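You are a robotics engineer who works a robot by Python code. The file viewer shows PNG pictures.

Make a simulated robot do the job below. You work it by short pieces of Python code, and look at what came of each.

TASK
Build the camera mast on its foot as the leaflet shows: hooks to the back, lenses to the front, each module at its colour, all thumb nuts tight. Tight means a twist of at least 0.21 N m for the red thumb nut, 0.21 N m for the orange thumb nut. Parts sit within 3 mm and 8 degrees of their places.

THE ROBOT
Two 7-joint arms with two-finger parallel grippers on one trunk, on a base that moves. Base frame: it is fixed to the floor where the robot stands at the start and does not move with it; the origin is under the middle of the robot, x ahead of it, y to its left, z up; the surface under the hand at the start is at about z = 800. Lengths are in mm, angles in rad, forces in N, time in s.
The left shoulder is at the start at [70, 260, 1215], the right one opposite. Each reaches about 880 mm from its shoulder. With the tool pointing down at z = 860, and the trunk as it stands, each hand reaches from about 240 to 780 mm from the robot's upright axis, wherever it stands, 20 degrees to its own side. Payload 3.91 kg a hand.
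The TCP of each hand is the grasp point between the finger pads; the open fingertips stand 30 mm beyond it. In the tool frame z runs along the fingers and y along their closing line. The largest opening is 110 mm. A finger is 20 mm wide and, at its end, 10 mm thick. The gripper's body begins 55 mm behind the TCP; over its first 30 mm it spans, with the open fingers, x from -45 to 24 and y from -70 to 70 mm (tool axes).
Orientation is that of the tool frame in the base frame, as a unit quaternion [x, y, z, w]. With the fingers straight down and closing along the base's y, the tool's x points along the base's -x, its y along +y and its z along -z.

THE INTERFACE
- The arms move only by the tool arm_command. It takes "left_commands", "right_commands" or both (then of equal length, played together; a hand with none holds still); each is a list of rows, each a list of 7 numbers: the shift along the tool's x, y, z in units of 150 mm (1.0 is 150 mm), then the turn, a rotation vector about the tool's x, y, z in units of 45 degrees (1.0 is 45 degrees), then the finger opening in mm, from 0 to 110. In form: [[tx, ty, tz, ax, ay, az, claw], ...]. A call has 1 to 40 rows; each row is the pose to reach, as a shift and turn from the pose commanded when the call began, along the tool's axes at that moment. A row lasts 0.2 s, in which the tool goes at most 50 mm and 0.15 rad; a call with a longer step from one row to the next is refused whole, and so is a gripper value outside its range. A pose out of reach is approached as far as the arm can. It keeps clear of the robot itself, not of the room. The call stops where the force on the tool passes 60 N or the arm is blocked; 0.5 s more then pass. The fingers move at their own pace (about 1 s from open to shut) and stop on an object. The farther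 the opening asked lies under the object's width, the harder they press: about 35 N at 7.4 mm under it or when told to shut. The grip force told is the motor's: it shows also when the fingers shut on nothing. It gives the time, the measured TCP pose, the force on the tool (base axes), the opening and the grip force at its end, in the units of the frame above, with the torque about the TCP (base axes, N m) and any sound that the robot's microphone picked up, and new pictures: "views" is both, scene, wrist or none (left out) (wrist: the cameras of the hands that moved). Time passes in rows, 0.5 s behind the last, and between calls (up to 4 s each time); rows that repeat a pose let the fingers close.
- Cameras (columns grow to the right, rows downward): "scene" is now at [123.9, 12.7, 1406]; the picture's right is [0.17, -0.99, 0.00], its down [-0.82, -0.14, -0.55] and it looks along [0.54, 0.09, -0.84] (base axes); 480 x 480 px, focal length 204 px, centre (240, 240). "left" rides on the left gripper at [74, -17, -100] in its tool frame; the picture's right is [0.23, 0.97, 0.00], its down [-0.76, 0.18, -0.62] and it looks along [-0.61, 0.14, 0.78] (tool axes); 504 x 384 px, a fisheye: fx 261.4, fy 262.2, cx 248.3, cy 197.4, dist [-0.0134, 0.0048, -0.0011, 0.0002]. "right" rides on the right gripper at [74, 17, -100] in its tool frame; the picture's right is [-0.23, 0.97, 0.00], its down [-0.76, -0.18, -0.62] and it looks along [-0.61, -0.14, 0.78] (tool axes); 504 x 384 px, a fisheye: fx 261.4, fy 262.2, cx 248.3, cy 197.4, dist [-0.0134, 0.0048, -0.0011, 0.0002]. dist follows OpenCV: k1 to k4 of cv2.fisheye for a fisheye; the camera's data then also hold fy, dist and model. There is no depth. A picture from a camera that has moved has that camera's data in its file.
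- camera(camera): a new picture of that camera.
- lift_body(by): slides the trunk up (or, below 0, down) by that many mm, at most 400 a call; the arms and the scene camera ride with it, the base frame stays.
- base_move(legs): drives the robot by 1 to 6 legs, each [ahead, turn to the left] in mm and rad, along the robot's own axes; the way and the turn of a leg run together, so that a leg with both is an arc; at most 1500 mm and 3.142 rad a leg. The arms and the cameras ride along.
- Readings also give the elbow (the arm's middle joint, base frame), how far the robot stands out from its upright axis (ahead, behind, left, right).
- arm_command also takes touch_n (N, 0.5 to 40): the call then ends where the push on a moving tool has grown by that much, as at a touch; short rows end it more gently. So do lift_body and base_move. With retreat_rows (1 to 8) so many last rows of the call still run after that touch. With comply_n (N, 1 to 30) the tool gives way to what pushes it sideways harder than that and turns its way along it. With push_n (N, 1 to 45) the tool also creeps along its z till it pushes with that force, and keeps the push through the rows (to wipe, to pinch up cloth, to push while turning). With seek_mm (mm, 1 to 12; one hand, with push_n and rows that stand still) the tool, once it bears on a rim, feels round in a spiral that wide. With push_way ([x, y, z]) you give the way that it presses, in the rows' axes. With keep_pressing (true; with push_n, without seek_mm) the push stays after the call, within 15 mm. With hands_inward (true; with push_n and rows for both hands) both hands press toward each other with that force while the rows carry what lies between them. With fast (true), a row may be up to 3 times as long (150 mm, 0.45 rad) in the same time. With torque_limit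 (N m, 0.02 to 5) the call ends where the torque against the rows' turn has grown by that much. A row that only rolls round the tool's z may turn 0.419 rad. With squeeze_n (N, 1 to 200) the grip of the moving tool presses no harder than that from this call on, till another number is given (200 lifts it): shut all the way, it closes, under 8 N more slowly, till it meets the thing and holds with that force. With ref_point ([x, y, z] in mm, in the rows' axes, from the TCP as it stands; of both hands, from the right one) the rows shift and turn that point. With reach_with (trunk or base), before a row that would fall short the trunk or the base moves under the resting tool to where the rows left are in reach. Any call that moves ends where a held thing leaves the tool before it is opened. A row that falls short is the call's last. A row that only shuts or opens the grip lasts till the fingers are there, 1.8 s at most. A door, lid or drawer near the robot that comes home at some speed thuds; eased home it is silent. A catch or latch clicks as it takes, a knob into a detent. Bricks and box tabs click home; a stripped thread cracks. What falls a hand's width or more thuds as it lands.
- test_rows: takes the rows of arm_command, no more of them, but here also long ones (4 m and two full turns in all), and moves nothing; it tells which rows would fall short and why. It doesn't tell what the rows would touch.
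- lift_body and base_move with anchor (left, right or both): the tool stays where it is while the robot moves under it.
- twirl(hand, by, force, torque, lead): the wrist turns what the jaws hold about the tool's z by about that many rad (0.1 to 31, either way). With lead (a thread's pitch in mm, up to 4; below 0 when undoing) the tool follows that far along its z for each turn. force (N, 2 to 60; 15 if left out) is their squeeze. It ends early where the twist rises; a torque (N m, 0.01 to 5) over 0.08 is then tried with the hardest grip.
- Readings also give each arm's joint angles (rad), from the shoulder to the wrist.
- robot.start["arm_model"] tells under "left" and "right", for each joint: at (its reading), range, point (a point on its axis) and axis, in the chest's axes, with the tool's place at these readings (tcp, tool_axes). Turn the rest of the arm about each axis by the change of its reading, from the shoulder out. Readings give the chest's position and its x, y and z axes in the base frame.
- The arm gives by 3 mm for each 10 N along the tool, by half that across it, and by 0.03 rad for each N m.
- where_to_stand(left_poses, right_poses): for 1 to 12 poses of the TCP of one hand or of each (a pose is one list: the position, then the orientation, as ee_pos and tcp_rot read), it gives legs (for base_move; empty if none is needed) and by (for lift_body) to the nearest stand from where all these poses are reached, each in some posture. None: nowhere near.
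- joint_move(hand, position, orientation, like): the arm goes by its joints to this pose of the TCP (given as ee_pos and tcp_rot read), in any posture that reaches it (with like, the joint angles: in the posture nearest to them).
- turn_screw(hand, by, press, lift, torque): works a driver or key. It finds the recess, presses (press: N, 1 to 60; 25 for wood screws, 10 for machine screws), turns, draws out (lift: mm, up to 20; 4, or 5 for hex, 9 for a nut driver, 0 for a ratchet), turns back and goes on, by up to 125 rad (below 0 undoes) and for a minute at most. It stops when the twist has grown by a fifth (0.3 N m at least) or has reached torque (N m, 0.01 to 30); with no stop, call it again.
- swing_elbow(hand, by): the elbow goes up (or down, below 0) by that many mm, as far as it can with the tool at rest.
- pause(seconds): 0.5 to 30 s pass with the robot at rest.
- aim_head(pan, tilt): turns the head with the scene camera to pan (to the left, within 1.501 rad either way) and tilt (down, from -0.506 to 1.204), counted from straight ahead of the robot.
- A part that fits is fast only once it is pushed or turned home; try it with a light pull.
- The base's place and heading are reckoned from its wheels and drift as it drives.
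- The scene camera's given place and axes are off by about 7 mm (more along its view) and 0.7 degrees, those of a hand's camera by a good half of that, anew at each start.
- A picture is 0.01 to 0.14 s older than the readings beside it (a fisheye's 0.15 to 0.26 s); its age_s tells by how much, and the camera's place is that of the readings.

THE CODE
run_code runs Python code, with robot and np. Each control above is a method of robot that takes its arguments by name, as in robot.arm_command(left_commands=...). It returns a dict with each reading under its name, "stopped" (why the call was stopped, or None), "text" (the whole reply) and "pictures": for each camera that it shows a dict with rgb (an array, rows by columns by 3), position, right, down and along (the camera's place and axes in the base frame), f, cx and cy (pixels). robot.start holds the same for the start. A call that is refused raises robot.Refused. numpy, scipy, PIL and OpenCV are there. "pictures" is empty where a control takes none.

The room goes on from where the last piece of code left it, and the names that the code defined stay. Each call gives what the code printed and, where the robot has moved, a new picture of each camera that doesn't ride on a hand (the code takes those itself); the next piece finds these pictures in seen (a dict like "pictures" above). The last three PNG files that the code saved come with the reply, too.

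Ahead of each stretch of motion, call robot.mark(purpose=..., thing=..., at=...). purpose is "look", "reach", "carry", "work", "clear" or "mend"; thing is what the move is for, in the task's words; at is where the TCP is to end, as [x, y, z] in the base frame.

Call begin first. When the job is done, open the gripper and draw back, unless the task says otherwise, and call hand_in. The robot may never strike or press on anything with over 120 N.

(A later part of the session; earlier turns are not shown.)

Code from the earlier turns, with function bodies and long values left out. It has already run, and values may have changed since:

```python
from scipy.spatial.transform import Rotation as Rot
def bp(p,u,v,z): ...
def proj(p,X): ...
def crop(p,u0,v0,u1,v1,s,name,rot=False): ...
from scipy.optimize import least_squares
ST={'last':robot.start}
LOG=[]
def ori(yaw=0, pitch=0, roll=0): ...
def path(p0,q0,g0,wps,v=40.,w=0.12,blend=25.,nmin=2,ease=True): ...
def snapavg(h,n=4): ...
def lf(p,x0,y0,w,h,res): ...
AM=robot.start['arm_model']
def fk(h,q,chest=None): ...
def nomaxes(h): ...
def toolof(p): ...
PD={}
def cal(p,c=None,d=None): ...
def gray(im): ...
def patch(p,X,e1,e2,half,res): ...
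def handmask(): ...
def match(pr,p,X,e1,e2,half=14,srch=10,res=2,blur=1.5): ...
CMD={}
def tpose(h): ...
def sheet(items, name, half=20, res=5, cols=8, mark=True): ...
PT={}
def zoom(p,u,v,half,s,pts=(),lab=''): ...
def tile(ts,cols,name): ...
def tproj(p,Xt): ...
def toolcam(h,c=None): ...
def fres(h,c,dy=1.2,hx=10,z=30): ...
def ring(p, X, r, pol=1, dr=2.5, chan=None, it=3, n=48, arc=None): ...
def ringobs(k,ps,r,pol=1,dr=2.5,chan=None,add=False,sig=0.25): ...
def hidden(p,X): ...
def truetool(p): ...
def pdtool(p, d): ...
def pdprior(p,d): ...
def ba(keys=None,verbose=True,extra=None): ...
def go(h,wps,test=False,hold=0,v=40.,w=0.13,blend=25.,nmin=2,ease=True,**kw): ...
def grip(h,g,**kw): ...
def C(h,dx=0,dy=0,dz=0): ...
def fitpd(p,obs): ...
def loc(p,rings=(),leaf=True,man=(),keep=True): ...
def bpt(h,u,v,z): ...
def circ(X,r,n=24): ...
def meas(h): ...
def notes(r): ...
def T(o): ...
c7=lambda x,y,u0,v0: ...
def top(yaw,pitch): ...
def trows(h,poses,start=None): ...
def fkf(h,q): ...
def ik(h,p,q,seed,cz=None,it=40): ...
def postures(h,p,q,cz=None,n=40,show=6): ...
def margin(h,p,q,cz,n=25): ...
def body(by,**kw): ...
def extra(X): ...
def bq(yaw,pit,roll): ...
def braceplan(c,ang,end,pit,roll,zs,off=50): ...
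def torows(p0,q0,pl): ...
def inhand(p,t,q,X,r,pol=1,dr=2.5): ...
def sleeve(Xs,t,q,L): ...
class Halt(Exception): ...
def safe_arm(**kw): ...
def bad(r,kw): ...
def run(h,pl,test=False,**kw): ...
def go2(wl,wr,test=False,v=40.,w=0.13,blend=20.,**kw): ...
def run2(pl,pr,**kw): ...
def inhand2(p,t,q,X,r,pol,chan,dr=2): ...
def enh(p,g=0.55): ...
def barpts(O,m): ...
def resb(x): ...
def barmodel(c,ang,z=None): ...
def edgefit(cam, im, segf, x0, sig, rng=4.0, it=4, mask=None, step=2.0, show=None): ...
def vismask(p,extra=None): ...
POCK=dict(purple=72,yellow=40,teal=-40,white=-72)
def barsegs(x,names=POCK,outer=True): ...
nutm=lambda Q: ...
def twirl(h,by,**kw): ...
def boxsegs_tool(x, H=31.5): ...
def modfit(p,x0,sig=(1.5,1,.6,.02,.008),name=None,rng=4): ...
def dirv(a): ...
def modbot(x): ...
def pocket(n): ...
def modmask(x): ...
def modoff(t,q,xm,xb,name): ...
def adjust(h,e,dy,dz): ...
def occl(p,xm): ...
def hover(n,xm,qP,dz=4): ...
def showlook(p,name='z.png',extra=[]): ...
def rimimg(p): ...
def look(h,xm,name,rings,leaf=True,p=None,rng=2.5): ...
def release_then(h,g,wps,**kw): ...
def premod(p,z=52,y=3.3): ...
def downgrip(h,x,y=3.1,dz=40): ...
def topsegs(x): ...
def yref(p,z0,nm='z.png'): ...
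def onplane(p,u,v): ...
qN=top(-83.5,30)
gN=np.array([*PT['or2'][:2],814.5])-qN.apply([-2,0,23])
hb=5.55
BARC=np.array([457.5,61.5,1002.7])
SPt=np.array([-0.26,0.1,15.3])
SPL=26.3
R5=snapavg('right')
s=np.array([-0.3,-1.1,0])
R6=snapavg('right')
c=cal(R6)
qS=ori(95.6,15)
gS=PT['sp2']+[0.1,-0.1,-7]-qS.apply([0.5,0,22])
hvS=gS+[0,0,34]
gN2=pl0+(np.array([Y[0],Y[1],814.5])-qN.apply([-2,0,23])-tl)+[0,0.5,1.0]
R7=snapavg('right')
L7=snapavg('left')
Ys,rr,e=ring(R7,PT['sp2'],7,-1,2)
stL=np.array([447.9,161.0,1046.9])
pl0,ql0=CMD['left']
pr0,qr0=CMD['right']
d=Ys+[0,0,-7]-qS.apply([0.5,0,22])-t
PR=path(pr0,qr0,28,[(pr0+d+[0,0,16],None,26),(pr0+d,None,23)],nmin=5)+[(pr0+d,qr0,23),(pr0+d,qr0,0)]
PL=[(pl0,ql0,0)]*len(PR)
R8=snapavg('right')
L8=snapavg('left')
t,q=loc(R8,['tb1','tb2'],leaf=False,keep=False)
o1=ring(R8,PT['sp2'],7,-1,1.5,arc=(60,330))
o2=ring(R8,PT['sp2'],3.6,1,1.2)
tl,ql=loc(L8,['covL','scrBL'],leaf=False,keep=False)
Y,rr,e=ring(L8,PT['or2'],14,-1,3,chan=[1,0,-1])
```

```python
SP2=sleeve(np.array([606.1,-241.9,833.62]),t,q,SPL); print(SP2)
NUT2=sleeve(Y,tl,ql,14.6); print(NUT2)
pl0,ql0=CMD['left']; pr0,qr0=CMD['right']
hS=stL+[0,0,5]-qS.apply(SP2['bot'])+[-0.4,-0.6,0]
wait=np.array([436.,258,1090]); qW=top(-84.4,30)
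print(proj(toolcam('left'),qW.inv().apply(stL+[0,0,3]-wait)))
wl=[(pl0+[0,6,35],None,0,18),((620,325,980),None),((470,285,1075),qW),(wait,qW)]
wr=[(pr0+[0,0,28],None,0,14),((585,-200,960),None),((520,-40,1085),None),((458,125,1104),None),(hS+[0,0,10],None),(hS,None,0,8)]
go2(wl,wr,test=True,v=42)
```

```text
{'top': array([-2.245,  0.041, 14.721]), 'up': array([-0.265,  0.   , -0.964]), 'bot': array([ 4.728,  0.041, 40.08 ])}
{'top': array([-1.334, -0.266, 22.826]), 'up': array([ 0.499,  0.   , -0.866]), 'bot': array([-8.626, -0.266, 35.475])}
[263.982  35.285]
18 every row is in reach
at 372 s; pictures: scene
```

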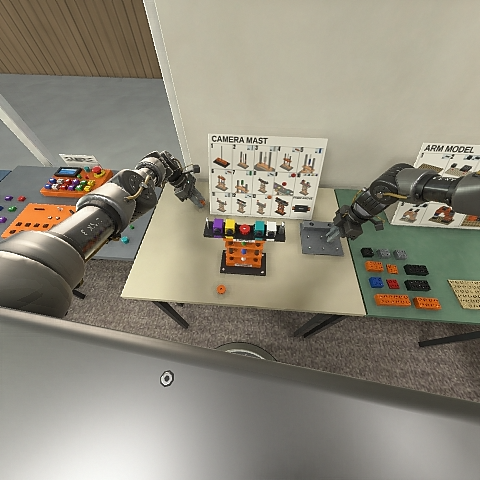

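```python
robot.mark(purpose='carry',thing='grey spacer',at=hS.tolist())
go2(wl,wr,v=42)
R9=snapavg('right'); L9=snapavg('left'); crop(R9,0,0,504,384,2,'r.png'); crop(L9,0,0,504,384,2,'l.png')
t,q=loc(R9,['nutc','or1','covL'],keep=False); c=cal(R9)
top_=t+q.apply(SP2['top']); bot=t+q.apply(SP2['bot']); print('bottom-stud',bot-stL,q.apply(SP2['up']))
pts=np.vstack([proj(c,circ(top_,7)),proj(c,circ(bot,7)),proj(c,circ(stL,3,10)),proj(c,circ(stL-[0,0,44],3,10))])
tile([zoom(R9,245,140,45,9,pts)],1,'z.png')
```

```text
left t 375.8 rows 18 tcp [436.2, 258.2, 1090.9] -cmd [0.2, 0.2, 0.9] [0.0014, 0.0003, 0.0066] F [0.6, -0.2, 0.0] gap 26.4 J [1.702, 1.07, -1.531, 2.197, -1.148, 0.293, -1.803]
right t 375.8 rows 18 tcp [448.4, 153.4, 1092.3] -cmd [0.3, -1.2, 0.4] [0.0041, 0.0039, 0.0046] F [-1.1, 0.9, -0.6] gap 12.8 J [1.916, -0.209, -1.768, 1.491, -1.044, 0.339, 1.703]
  | stops so far: 1, the hardest at 87 N
loc 109 2 med 0.11 {'nutc': 0.1, 'covL': 0.1} true [ 447.062  153.275 1091.863] true-read [-0.423 -0.047  0.184] true-cmd [-1.046 -1.351  0.025] [0.0056, 0.0017, -0.0003]
bottom-stud [-1.512 -1.727  5.059] [0.001 0.001 1.   ]
at 376 s; pictures: scene, r.png, l.png, z.png
```

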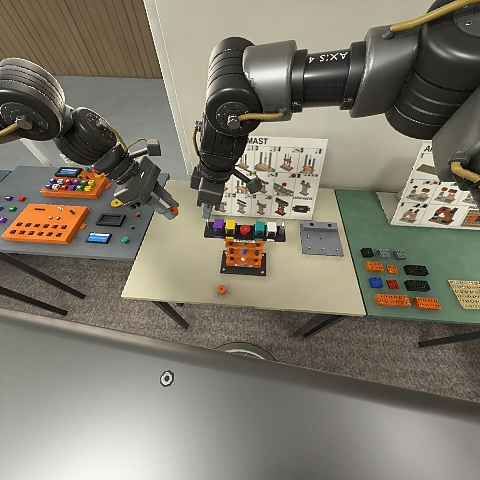

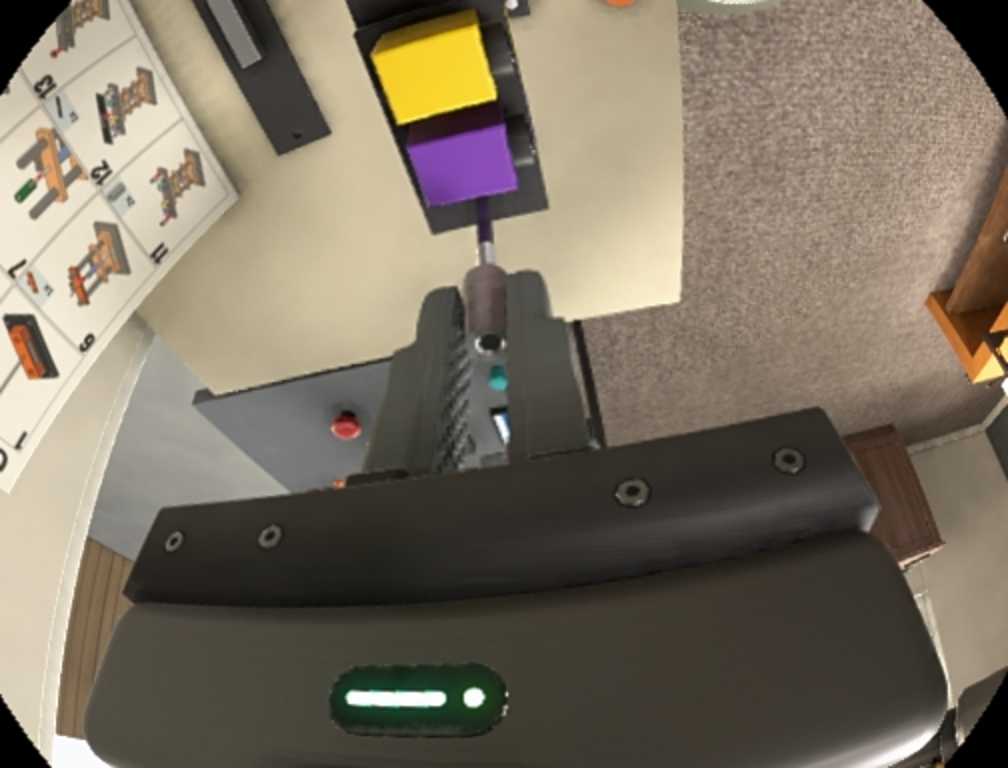

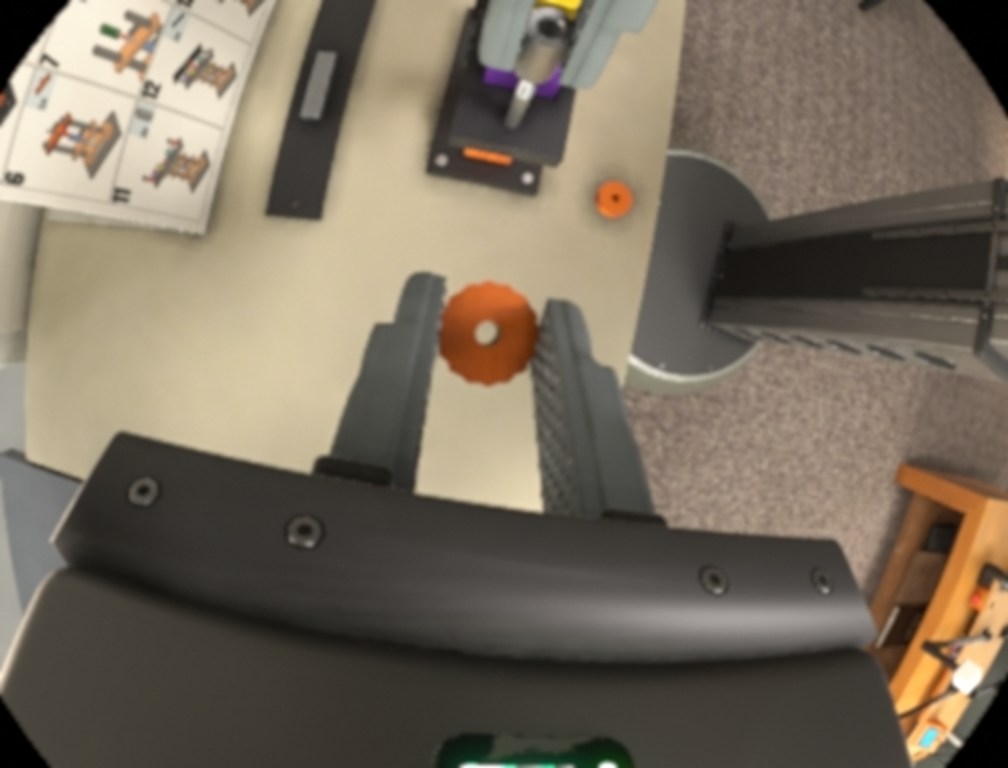

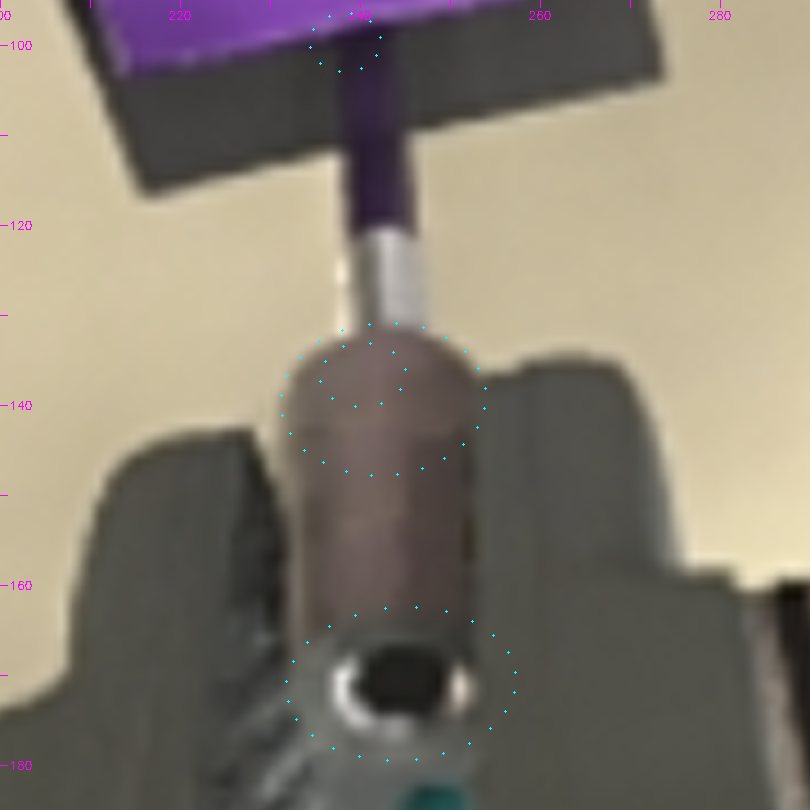

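```python
PD.pop(R9['id'],None)
t,q=loc(R9,['covL'],keep=False,man=[]); c=cal(R9)
def modtops(x,names):
    Rr=Rot.from_euler('z',x[3]); S_=[]
    for n in names:
        cc=[(j*15,POCK[n]+i*12,24.7) for i,j in((1,1),(1,-1),(-1,-1),(-1,1))]; S_+=[(cc[i],cc[(i+1)%4]) for i in range(4)]
    return Rr.apply(np.array(S_).reshape(-1,3)).reshape(-1,2,3)+x[:3]
sh=[]; xb,sd,n,me=edgefit(c,R9['rgb'],lambda x:modtops(x,['yellow','purple']),[*BARC,np.radians(hb)],[2,2,1.5,.002],show=sh,step=1.2); print('bar',xb,sd,n,me)
sL=xb[:3]+Rot.from_euler('z',xb[3]).apply([0,100,44.2])
top_=t+q.apply(SP2['top']); bot=t+q.apply(SP2['bot']); print('bottom-stud',bot-sL)
pts=np.vstack([proj(c,circ(top_,7)),proj(c,circ(bot,7)),proj(c,circ(sL,3,10)),proj(c,circ(sL-[0,0,44],3,10)),sh[1]])
tl,ql=loc(L9,['covL','scrBL','scrFL','or1'],keep=False); cl=cal(L9)
botw=bot+(stL-sL)
pl_=np.vstack([proj(cl,circ(botw+[0,0,SPL],7)),proj(cl,circ(botw,7)),proj(cl,circ(stL,2.1,10)),proj(cl,circ(stL-[0,0,44],3,10))])
tile([zoom(R9,245,110,60,7,pts),zoom(L9,265,40,30,14,pl_)],2,'z.png')
```

```text
loc 109 1 med 0.02 {'covL': 0.0} true [ 447.552  153.299 1091.698] true-read [ 0.067 -0.022  0.019] true-cmd [-0.556 -1.326 -0.14 ] [0.0043, 0.0019, 0.0035]
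bar [ 458.642   60.806 1002.936    0.099] [0.132 0.145 0.323 0.002] 151 0.22
bottom-stud [-1.953 -1.076  4.651]
loc 110 3 med 0.14 {'scrBL': 0.1, 'scrFL': 0.1, 'or1': 0.1} true [ 435.49   258.009 1091.451] true-read [-0.136 -0.115  0.02 ] true-cmd [-0.51   0.009  1.451] [0.0012, -0.0007, 0.0018]
at 376 s; pictures: z.png
```

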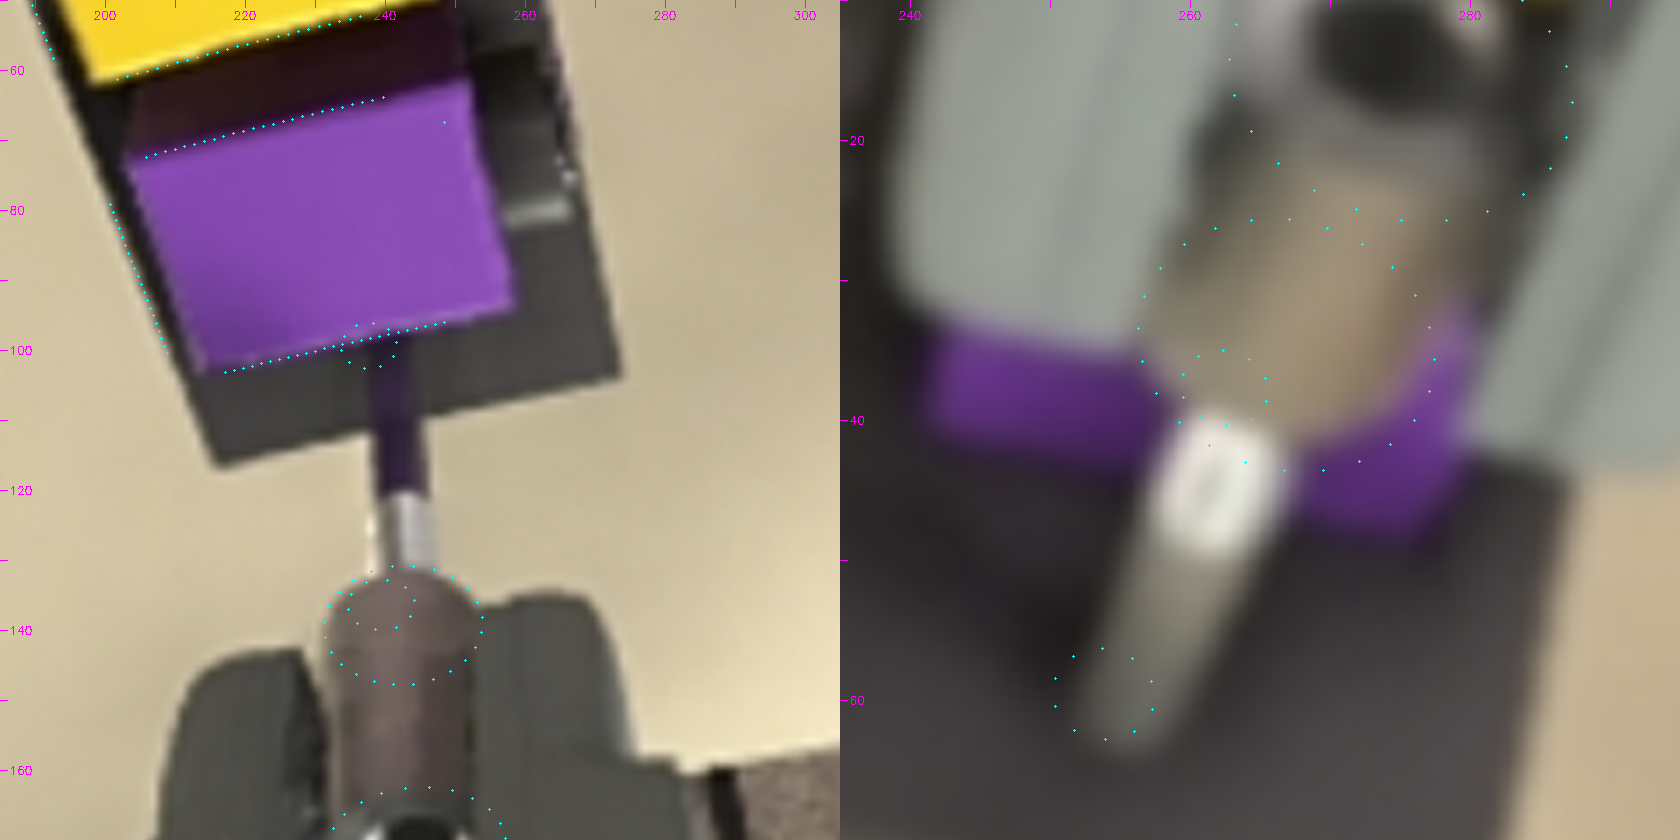

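```python
tile([zoom(L9,255,55,40,11),zoom(R9,245,130,40,11)],2,'z.png')
for u,v in((216.3,116.7),(273.7,103.8)): X=bp(c,u,v,1002.7); print('R9',X,(X-BARC)@dirv(hb+90),(X-BARC)@dirv(hb))
for u,v in((213.3,109.7),(274,96.5)): X=bp(cal(R5),u,v,1002.7); print('R5',X,(X-BARC)@dirv(hb+90),(X-BARC)@dirv(hb))
print(T([(R9,244.5,171.2),(L9,273.8,13.7)]),top_)
```

```text
R9 [ 468.034  173.879 1002.7  ] 110.83381026186254 21.353615730488382
R9 [ 421.764  168.712 1002.7  ] 110.16552197896124 -25.199286962084436
R5 [ 492.048  -47.076 1002.7  ] -111.4087890340907 23.885571866553548
R5 [ 443.635  -51.867 1002.7  ] -111.49501004587692 -24.764220875242483
(array([ 446.983,  159.114, 1078.183]), [0.1, 0.1]) [ 446.88   159.301 1078.087]
at 376 s; pictures: z.png
```

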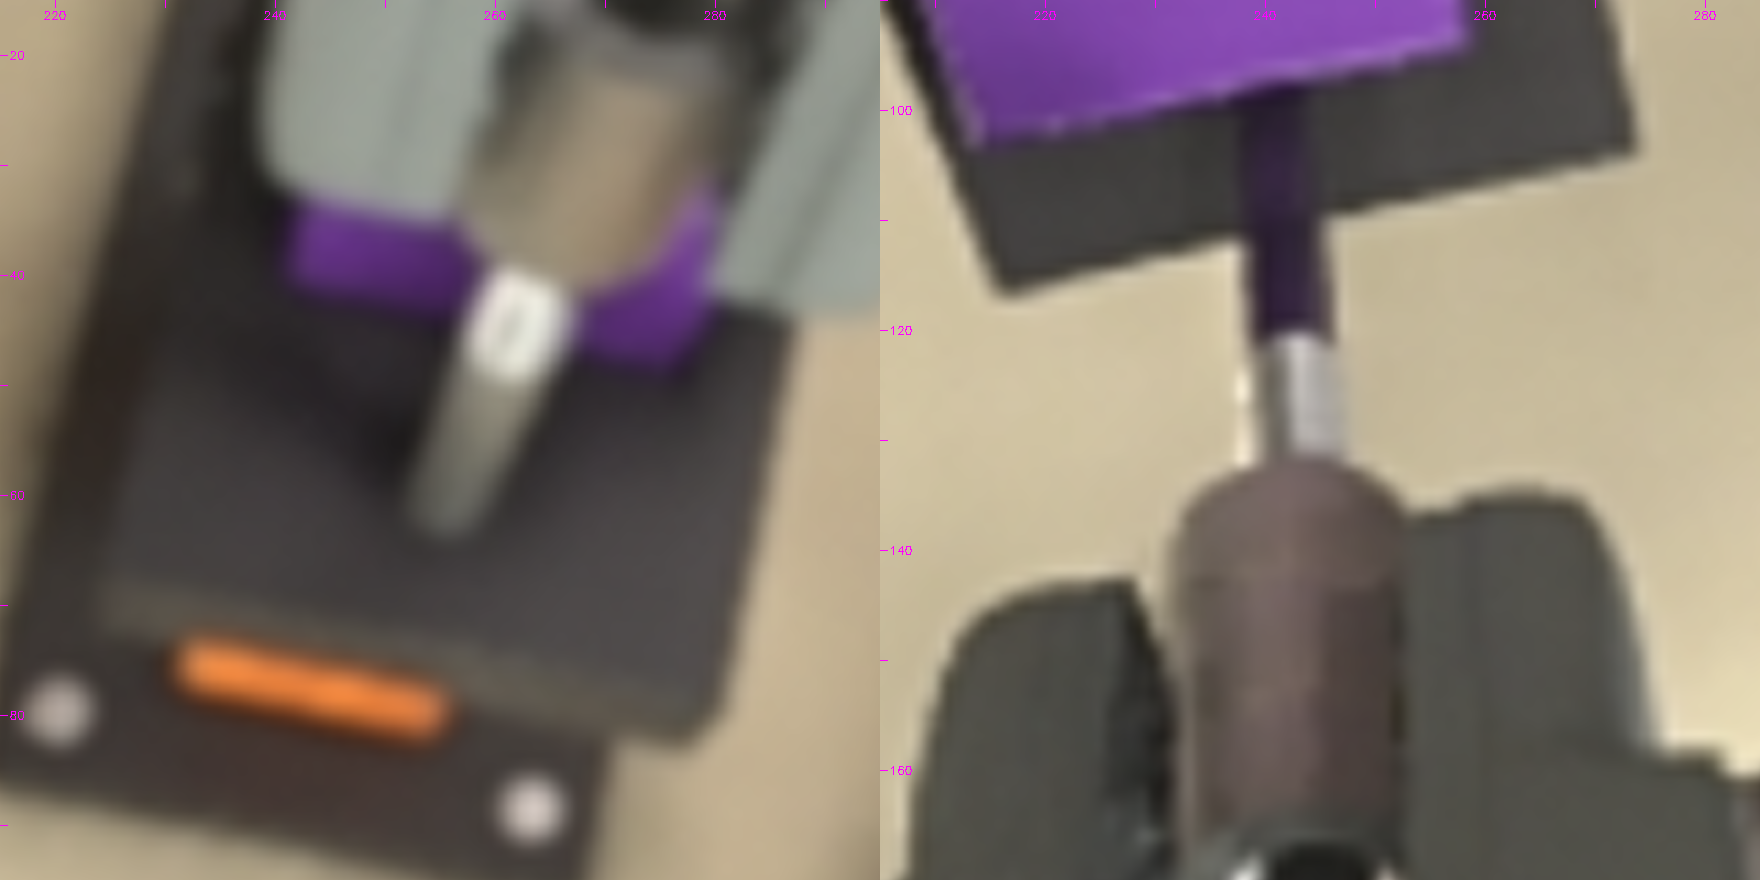

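```python
A,e1=T([(R9,216.0,117.0),(L9,225.5,66.7)]); B,e2=T([(R9,274,104),(L9,280.3,77.7)]); print(A,e1,B,e2,np.linalg.norm(A-B))
M=(A+B)/2; print('stud from end',M-11.7*dirv(hb+90))
print(bp(cl,255.3,60.8,M[2]),bp(cl,255.3,60.8,1002.7))
```

```text
[ 468.19   174.396 1002.326] [0.3, 0.2] [ 421.998  168.88  1002.694] [0.6, 0.5] 46.521421319614134
stud from end [ 446.225  159.993 1002.51 ]
[ 446.439  161.511 1002.51 ] [ 446.444  161.588 1002.7  ]
at 376 s; pictures: none, as the robot has not moved
```

```python
pr0,qr0=CMD['right']; s=np.array([-0.6,1.3,0])
r=run('right',[(pr0+s+[0,0,-d],qr0,0) for d in (1,3,5.5,9,14,24,34,43,47,50,52.5)],touch_n=5)
R10=snapavg('right'); L10=snapavg('left'); t,q=loc(R10,['covL'],keep=False); print('bottom',t+q.apply(SP2['bot']))
tile([zoom(R10,245,160,50,8),zoom(L10,255,50,50,8)],2,'z.png')
```

```text
right t 379.4 rows 11 tcp [447.5, 156.3, 1042.2] -cmd [-0.0, 0.4, 0.2] [0.0047, 0.0036, 0.0056] F [0.2, -0.2, 0.7] T [0.01, -0.01, 0.03] gap 12.8 gf 35.2 J [1.82, -0.227, -1.819, 1.48, -1.012, 0.251, 1.684]
  | stops so far: 1, the hardest at 87 N
  | stopped in row 11 (right hand): the force on the tool changed by as much as was asked; the commanded pose now lies on the row's line, as far along as the tool got
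loc 111 1 med 0.02 {'covL': 0.0} true [ 447.349  156.608 1042.298] true-read [ 0.036 -0.092 -0.022] true-cmd [-0.158  0.683  0.31 ] [0.0036, 0.004, 0.0047]
bottom [ 446.555  162.522 1002.383]
at 379 s; pictures: scene, z.png
```

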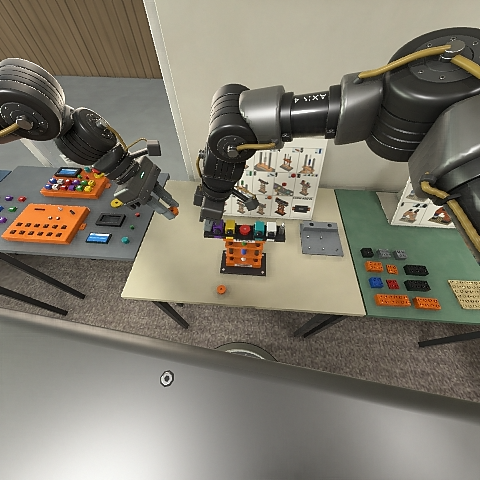

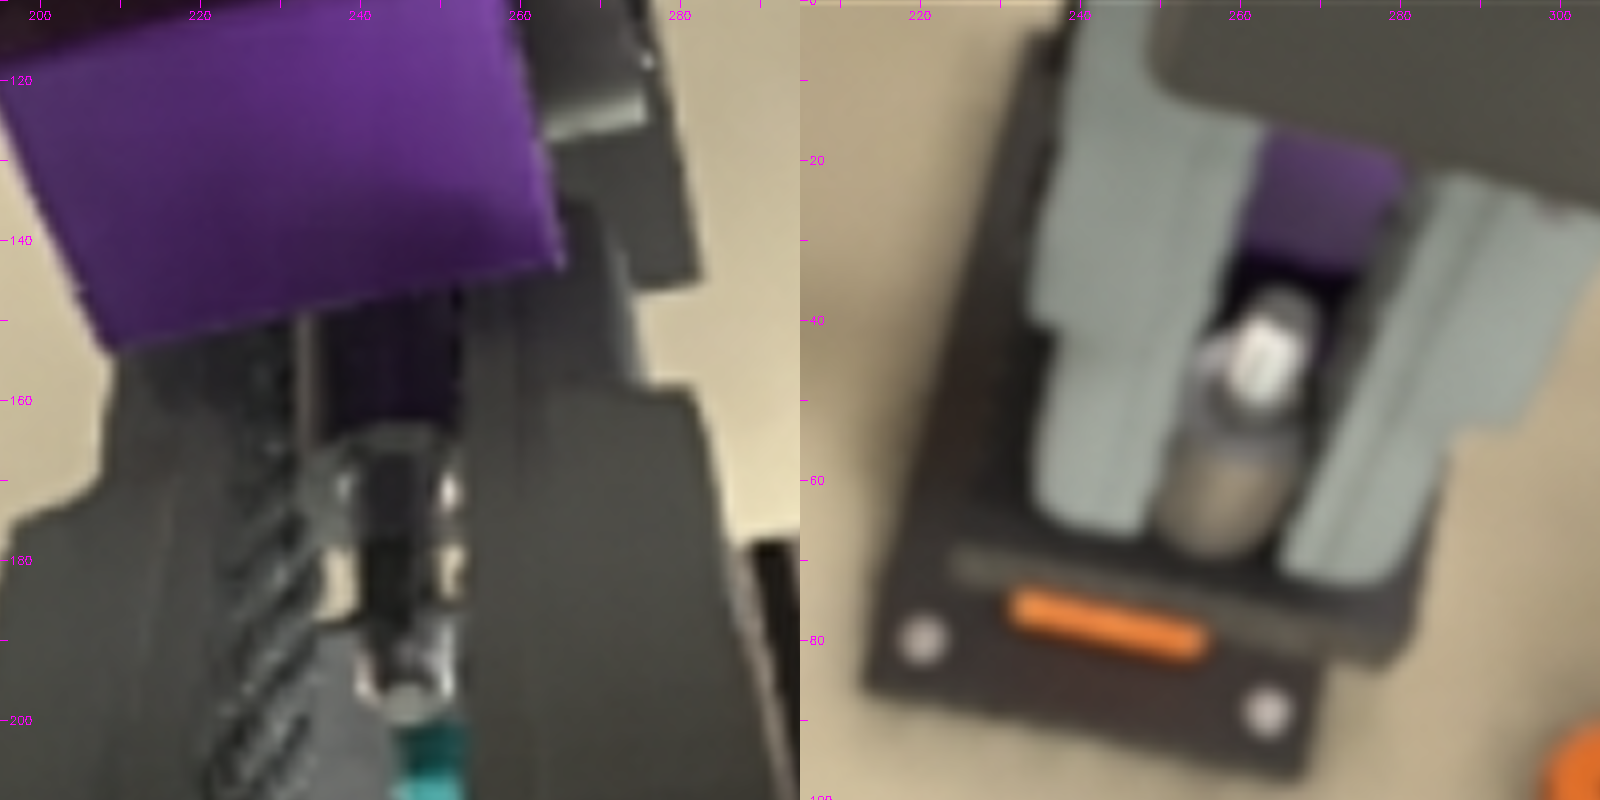

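```python
loc(L10,['covL','scrBL','scrFL','or1'],keep=False)
print(T([(R10,245.8,197.8),(L10,265.6,39.0)]))
cc=(PT['covR']+PT['covL'])/2; hc=np.degrees(np.arctan2(*(PT['covL']-PT['covR'])[[1,0]]))-90; print(cc,hc,np.linalg.norm(PT['covL']-PT['covR']))
def covsegs(x,hand=True):
    # x: centre xyz (top of plate), heading, half width, half length, handle half width, half length, height
    a,b,c_,d,h=x[4:9]; S_=[]
    cs=[(a,b,0),(-a,b,0),(-a,-b,0),(a,-b,0)]; hs=[(c_,d,h),(-c_,d,h),(-c_,-d,h),(c_,-d,h)]
    S_=[(hs[i],hs[(i+1)%4]) for i in range(4)]+([(cs[3],cs[0])] if not hand else [])
    return Rot.from_euler('z',x[3]).apply(np.array(S_,float).reshape(-1,3)).reshape(-1,2,3)+x[:3]
ts=[]; x0=np.array([*cc,np.radians(hc),22,112,7,27,14.])
for i in (81,102,91,100,110,103):
    P=LOG[i]; cP=cal(P); u=proj(cP,cc+[0,0,14]); S_=covsegs(x0)
    ts.append(zoom(P,int(u[0]),int(u[1]),30,7,proj(cP,S_[:,0]),str(i)))
tile(ts,3,'z.png')
```

```text
loc 112 3 med 0.11 {'scrBL': 0.1, 'scrFL': 0.1, 'or1': 0.1} true [ 435.699  257.543 1091.39 ] true-read [ 0.084 -0.25   0.051] true-cmd [-0.301 -0.457  1.39 ] [0.0011, -0.0007, 0.0036]
(array([ 446.429,  161.156, 1047.71 ]), [0.7, 0.5])
[600.919  96.293 804.663] 7.744944817999922 199.79501362103926
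at 379 s; pictures: z.png
```

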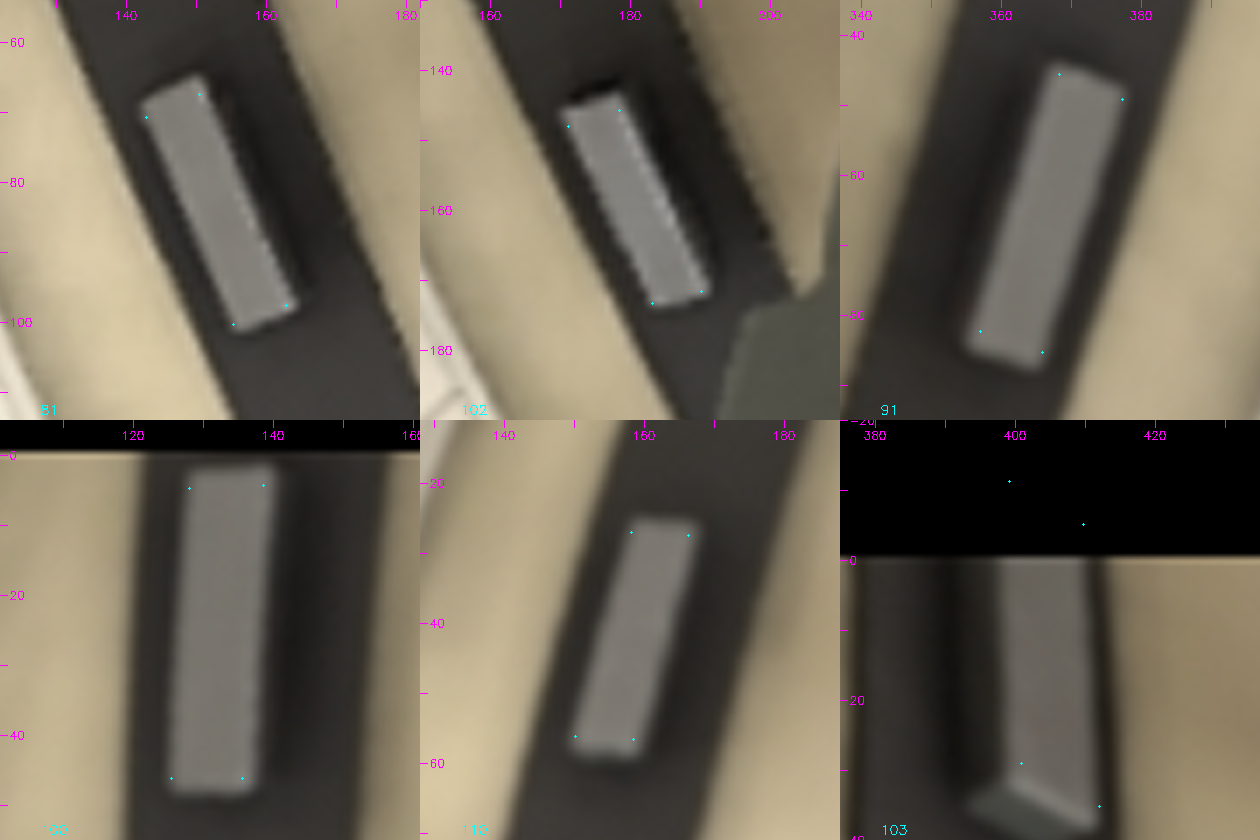

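```python
stL=np.array([446.4,161.0,1047.2])
pr0,qr0=CMD['right']; qC=ori(hc+90); gC=cc-18*dirv(hc+90); gC[2]=837.2; hv=gC+[0,0,32]
robot.mark(purpose='reach',thing='cover plate',at=hv.tolist())
pl=release_then('right',25,[(pr0+[0,0,32],None,25,22),(pr0+[14,-6,50],None,25),((565,100,1060),ori(hc+90,5),32),(hv+[-3,0,70],qC,34),(hv,qC,34)],v=42,blend=18)
run('right',pl)
R11=snapavg('right'); crop(R11,0,0,504,384,2,'r.png')
t,q=loc(R11,['covR','scrBR'],keep=False)
```

```text
Traceback (most recent call last):
  File "code147", line 6, in <module>
    run('right',pl)
    ~~~^^^^^^^^^^^^
  File "code62", line 17, in run
    r=upd(safe_arm(**{h+'_commands':rows},**kw)); GR[h]=pl[-1][2]
          ~~~~~~~~^^^^^^^^^^^^^^^^^^^^^^^^^^^^^
  File "code62", line 6, in safe_arm
    if 'every row is in reach' not in tx: raise Halt('not run: '+tx)
                                          ^^^^^^^^^^^^^^^^^^^^^^^^^^
Halt: not run: right hand would fall short: row 11, 12, 13, 14 (row 11: joint 2 at its end (1 is at the shoulder); short by 31.0 mm and 0.017 rad; no clear posture reaches the last pose from here; it does with the base 100.0 mm ahead and 0.0 to the left; it does with the tool turned by [0.035, -0.262, 0.0] rad about the base axes; with reach_with the robot looks for a place from which the rows are in reach)
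at 379 s; pictures: scene
```

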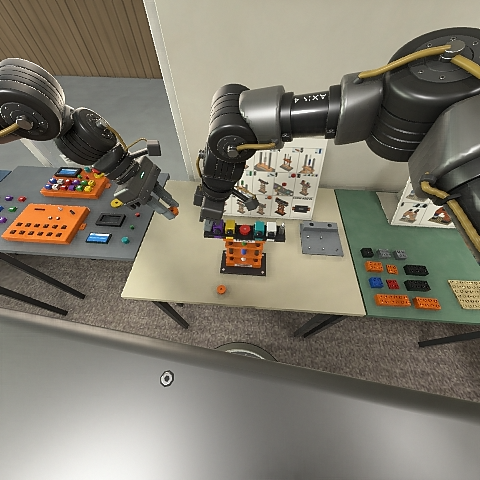

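```python
def covgrip(pitch,off=17):
    qC=ori(hc+90,pitch); low=qC.apply([10,0,30])[2]; mid=qC.apply([0,0,25])
    g=cc-off*dirv(hc+90)-mid; g[2]=cc[2]+2.5-low; return g,qC
for pt in (8,12,15,20,25):
    gC,qC=covgrip(pt); qB=ori(hb+90,pt)
    print(pt,gC.round(1),trows('right',[(pr0+[0,0,50],qr0),((565,100,1060),qC),(gC+[0,0,100],qC),(gC,qC),(gC+[-20,0,240],qC),((459,38,1090),qB),((459,38,1060),qB)])[:260])
```

```text
8 [603.7  76.  838.3] right hand would fall short: row 4 (row 4: joint 2, 3 at its end (1 is at the shoulder); short by 11.0 mm and 0.0 rad; another posture of the arm reaches the last pose; with reach_with the robot looks for a place from which the rows are in reach)
12 [603.9  74.3 838.6] every row is in reach
15 [604.1  73.  838.7] every row is in reach
20 [604.4  71.  838.8] every row is in reach
25 [604.6  69.  838.6] every row is in reach
at 379 s; pictures: scene
```

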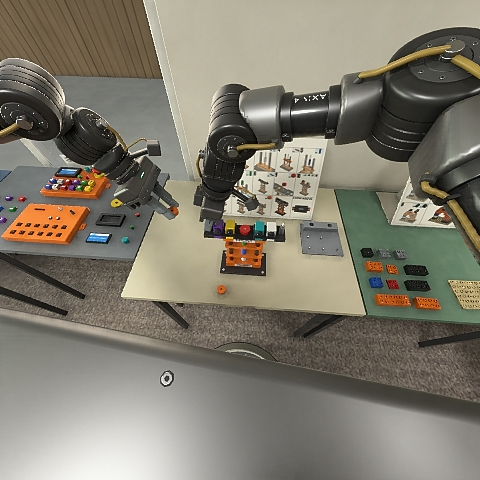

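```python
gC,qC=covgrip(15,18)
print(proj(toolcam('right'),qC.inv().apply(PT['covR']-gC)))
am=robot.start['arm_model']['right']; print(am)
J0=np.array(ST['last']['right_joint angles']); print(fk('right',J0)[2], ST['last']['right_elbow'])
```

```text
[198.951  15.563]
{'at': [2.4754, 0.36966, -1.41843, 2.23838, -1.29434, 0.93881, -2.63021], 'range': [[-1.15192, 2.96706], [-0.40143, 2.56563], [-2.56563, 2.56563], [0.03491, 2.51327], [-1.46608, 1.46608], [-2.00713, 2.00713], [-3.00197, 3.00197]], 'point': [[69.8, -187.9, 0.1], [69.8, -260.2, 0.1], [135.2, -301.2, 83.3], [291.0, -368.4, 289.1], [242.6, -139.6, 277.1], [297.2, -109.0, 231.4], [297.3, -108.9, 176.4]], 'axis': [[0.0, -1.0, -0.0001], [0.7863, 0.0, -0.6178], [0.5761, -0.3614, 0.7332], [-0.8111, -0.1415, 0.5676], [0.5151, 0.2868, 0.8077], [-0.488, 0.8728, 0.0013], [0.0005, 0.0018, -1.0]], 'slides': [False, False, False, False, False, False, False], 'tcp': [297.4, -108.6, 41.4], 'tool_axes': [[-1.0, 0.0016, -0.0005], [0.0016, 1.0, 0.0018], [0.0005, 0.0018, -1.0]]}
[[  69.4   -187.3   1269.3  ]
 [  69.404 -259.6   1269.299]
 [ 176.566 -234.047 1296.574]
 [ 422.058 -145.208 1351.203]
 [ 436.627   82.159 1297.093]
 [ 453.208  105.924 1225.216]
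 [ 451.644  120.349 1172.164]] [423.0, -145.2, 1348.6]
at 379 s; pictures: none, as the robot has not moved
```

```python
def ik(h,P,Q,J0,fix=None):
    rg=np.array(AM[h]['range'])
    def f(j):
        p,q,_=fk(h,j); r=np.r_[p-P,200*(q*Q.inv()).as_rotvec(),0.3*(j-J0)]
        return r if fix is None else np.r_[r,200*(j[fix[0]]-fix[1])]
    s=least_squares(f,np.clip(J0,rg[:,0]+1e-3,rg[:,1]-1e-3),bounds=(rg[:,0],rg[:,1])); return s.x,np.linalg.norm(s.fun[:6])
def clear_mast(pts,tcp):
    M=np.array([BARC+s*dirv(hb+90)+[0,0,44 if abs(s)==100 else 30] for s in range(-100,101,10)])
    ch=list(pts[1:])+[tcp]; best=1e9
    for a,b in zip(ch[:-2],ch[1:-1]):
        Q=a+(b-a)*np.linspace(0,1,20)[:,None]; best=min(best,np.linalg.norm(Q[:,None]-M[None],axis=2).min())
    return best
for j3 in (-1.6,-1.8,-2.0,-2.2,-2.4):
    j,e=ik('right',gC,qC,J0,(2,j3)); p_,q_,pts=fk('right',j); print(j.round(2),round(e,1),pts[3].round(),pts[4].round(),round(clear_mast(pts,p_)))
```

```text
[ 1.26 -0.36 -1.6   0.22 -1.16  0.09  0.43] 8.4 [ 396.  -98. 1164.] [ 597.    4. 1099.] 90
[ 1.28 -0.37 -1.8   0.26 -1.12  0.27  0.56] 6.3 [ 396.  -96. 1165.] [ 591.   15. 1099.] 89
[ 1.3  -0.38 -2.    0.3  -1.04  0.43  0.7 ] 3.0 [ 395.  -94. 1166.] [ 585.   24. 1097.] 88
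[ 1.36 -0.34 -2.2   0.48 -0.88  0.54  0.94] 0.0 [ 406. -109. 1177.] [ 578.   25. 1092.] 90
[ 1.43 -0.32 -2.4   0.65 -0.64  0.6   1.21] 0.0 [ 416. -122. 1197.] [ 570.   16. 1088.] 94
at 379 s; pictures: none, as the robot has not moved
```

```python
pr0,qr0=CMD['right']; hv=gC+[0,0,30]
robot.mark(purpose='reach',thing='cover plate',at=hv.tolist())
pl=release_then('right',25,[(pr0+[0,0,32],None,25,22),(pr0+[14,-6,50],None,25),((565,100,1060),qC,32),(hv+[-3,0,70],qC,34),(hv,qC,34)],v=40,blend=18)
run('right',pl)
print(ST['last']['right_elbow'], clear_mast(fk('right',np.array(ST['last']['right_joint angles']))[2],meas('right')[0]))
R11=snapavg('right'); crop(R11,0,0,504,384,2,'r.png')
t,q=loc(R11,['covR','scrBR','scrBL'],keep=False)
L11=snapavg('left'); crop(L11,120,0,380,160,4,'l.png')
```

```text
right t 383.3 rows 14 tcp [605.8, 73.1, 867.5] -cmd [1.6, 1.0, -1.2] [0.0071, 0.0052, 0.0012] F [-0.2, -0.4, -0.4] T [-0.01, 0.01, 0.03] gap 33.5 gf 0.0 J [1.457, -0.29, -2.232, 0.663, -0.808, 0.55, 1.08]
  | stops so far: 1, the hardest at 87 N
[422.9, -127.1, 1211.8] 119.37394062363231
loc 113 3 med 0.19 {'covR': 0.2, 'scrBR': 0.2, 'scrBL': 0.2} true [605.077  74.234 867.688] true-read [0.124 0.932 0.352] true-cmd [ 0.86   2.189 -1.041] [0.0068, 0.0037, 0.0018]
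at 383 s; pictures: scene, r.png, l.png
```

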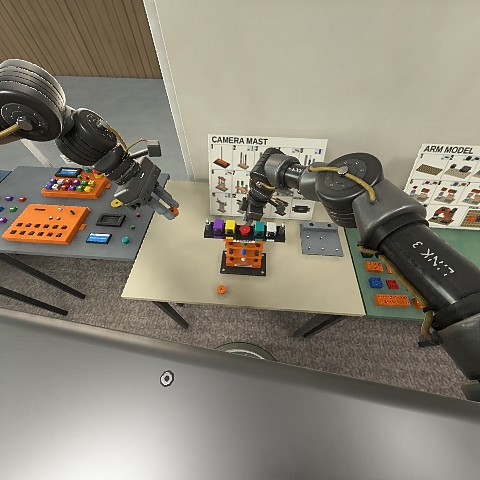

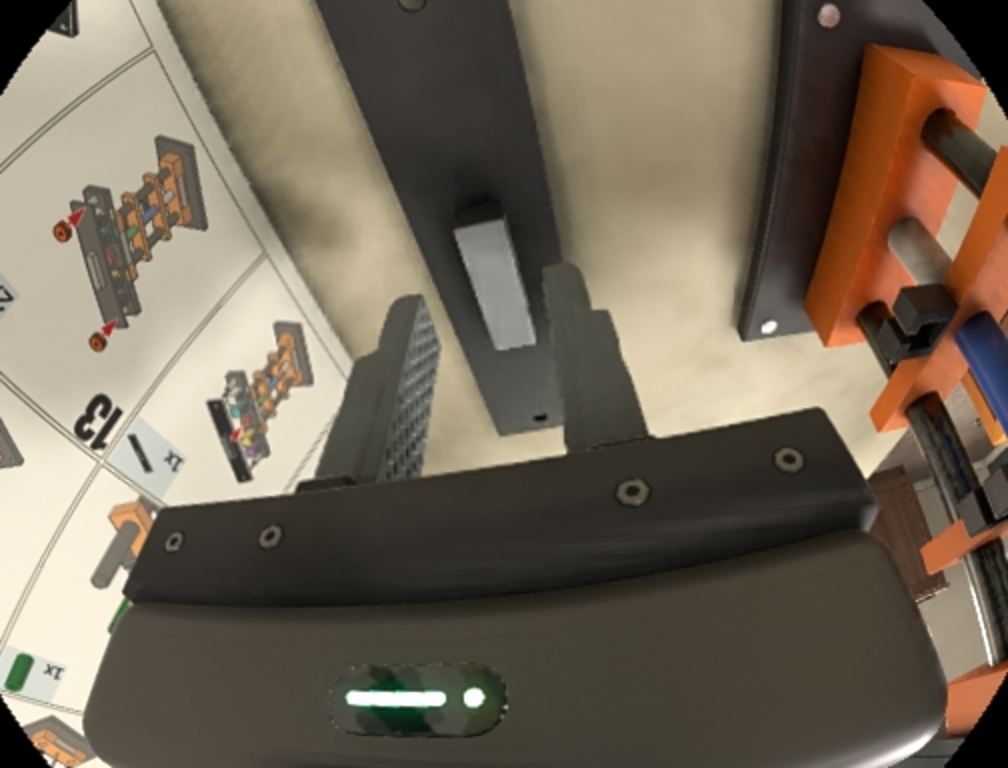

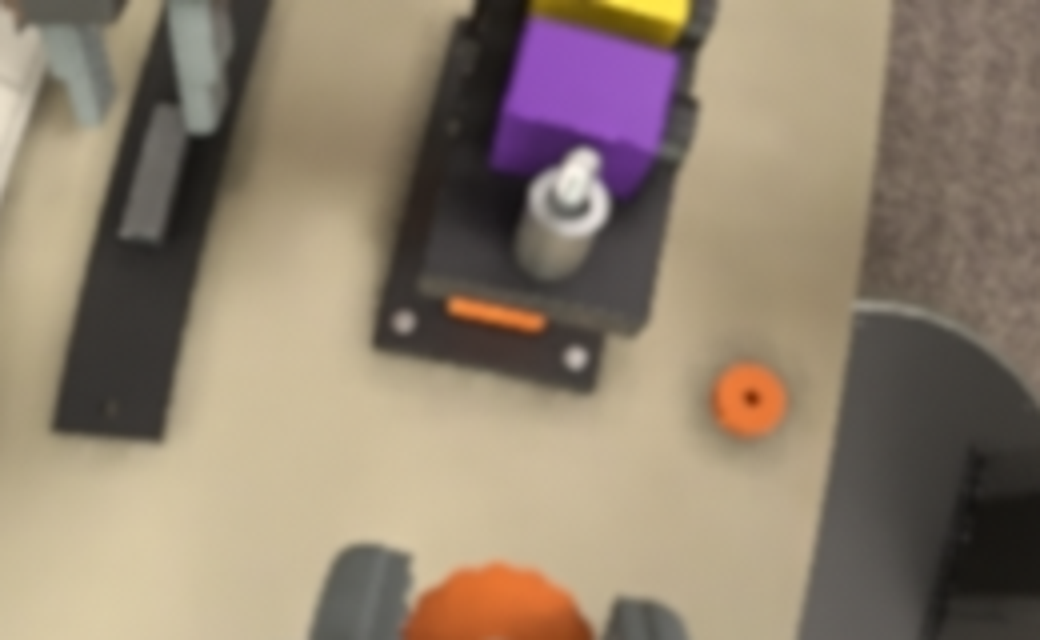

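```python
def covsegs2(x):
    a,b,c_,d,h=x[6:11]
    S_=[((a,-95,0),(a,-25,0)),((-a,-95,0),(-a,110,0)),((-a,b,0),(a*.6,b,0)),((c_,-d,h),(c_,d,h)),((-c_,-d,h),(-c_,d,h)),((-c_,d,h),(c_,d,h)),((-c_,-d,h),(c_,-d,h))]
    S_=[((-A[0],A[1],A[2]),(-B[0],B[1],B[2])) for A,B in S_]   # front edge is partly hidden
    Rr=Rot.from_euler('z',x[3])*Rot.from_rotvec([x[4],x[5],0])
    return Rr.apply(np.array(S_,float).reshape(-1,3)).reshape(-1,2,3)+x[:3]
c=cal(R11); sh=[]
xc,sd,n,me=edgefit(c,R11['rgb'],covsegs2,[*cc,np.radians(hc),0,0,22,112,8,30,14],[1.5,1.5,.3,.01,.001,.001,2,3,1,1,1.5],show=sh,mask=vismask(R11),rng=5)
print(xc.round(3),sd.round(2),n,me)
pts=np.vstack([sh[1],proj(c,circ(PT['covR'],3.5,12)),proj(c,circ(PT['covL'],3.5,12))])
tile([zoom(R11,235,110,115,4,pts)],1,'z.png')
print(ring(R11,PT['covL'],3.5,1,1.5))
```

```text
[600.628  96.529 804.67    0.138   0.     -0.     23.868 112.      8.145  29.95   11.723] [0.05 0.52 0.3  0.   0.   0.   0.07 3.   0.07 0.2  0.5 ] 213 0.07
(array([587.042, 195.259, 804.842]), np.float64(3.0859090394341258), 0.17543830387199977)
at 383 s; pictures: z.png
```

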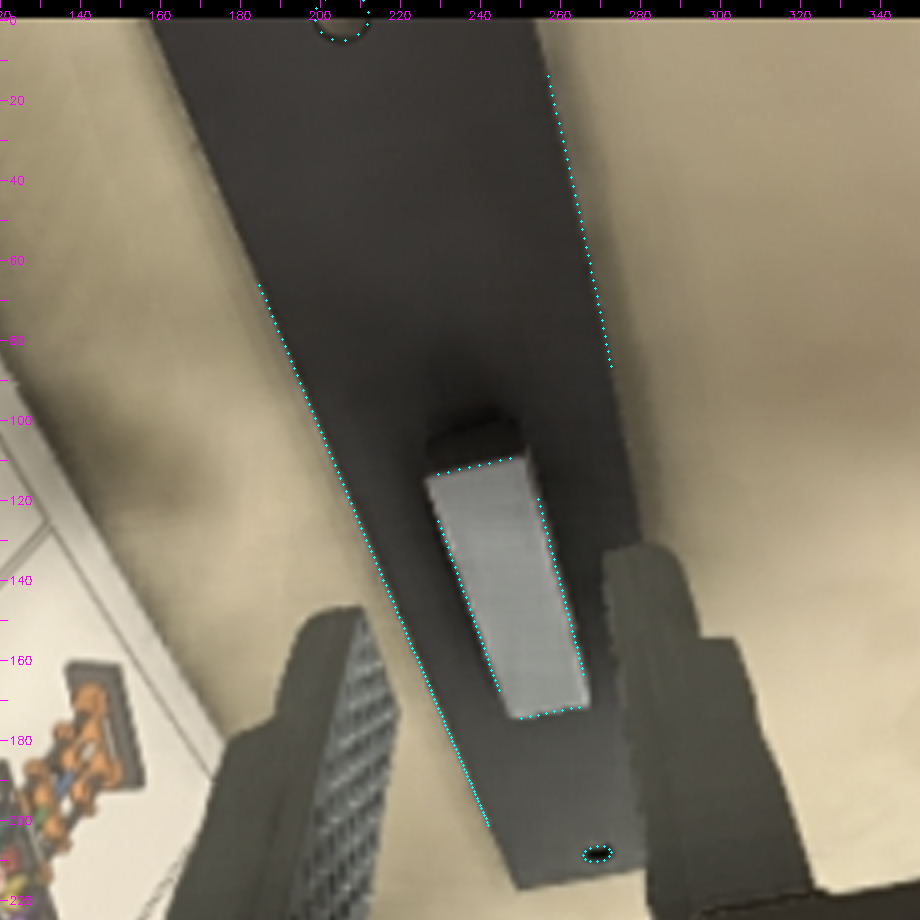

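```python
pr0,qr0=CMD['right']; g=gC+[-1.2,-1.6,0.5]
robot.mark(purpose='reach',thing='cover plate',at=g.tolist())
qC2=Rot.from_rotvec([-0.004,-0.003,0.002])*qC
run('right',path(pr0,qr0,34,[(g+[0,0,14],qC2,30),(g,qC2,25)],nmin=5)+[(g,qC2,25),(g,qC2,0)])
print(ST['last']['right_elbow'], clear_mast(fk('right',np.array(ST['last']['right_joint angles']))[2],meas('right')[0]))
R12=snapavg('right'); crop(R12,0,0,504,384,2,'r.png')
t,q=loc(R12,['scrBR','scrBL'],keep=False)
```

```text
right t 385.4 rows 7 tcp [604.1, 71.9, 838.5] -cmd [1.0, 1.4, -0.7] [0.0067, 0.0011, 0.0073] F [0.7, 0.3, 0.4] T [0.04, -0.04, 0.01] gap 15.0 gf 35.2 J [1.389, -0.321, -2.285, 0.574, -0.775, 0.567, 1.056]
  | stops so far: 1, the hardest at 87 N
[410.6, -116.5, 1185.8] 92.53784584955153
loc 115 2 med 0.04 {'scrBR': 0.1, 'scrBL': 0.0} true [603.729  72.434 838.321] true-read [ 0.462  0.562 -0.273] true-cmd [ 0.713  1.989 -0.908] [0.0066, 0.001, 0.0043]
at 385 s; pictures: scene, r.png
```

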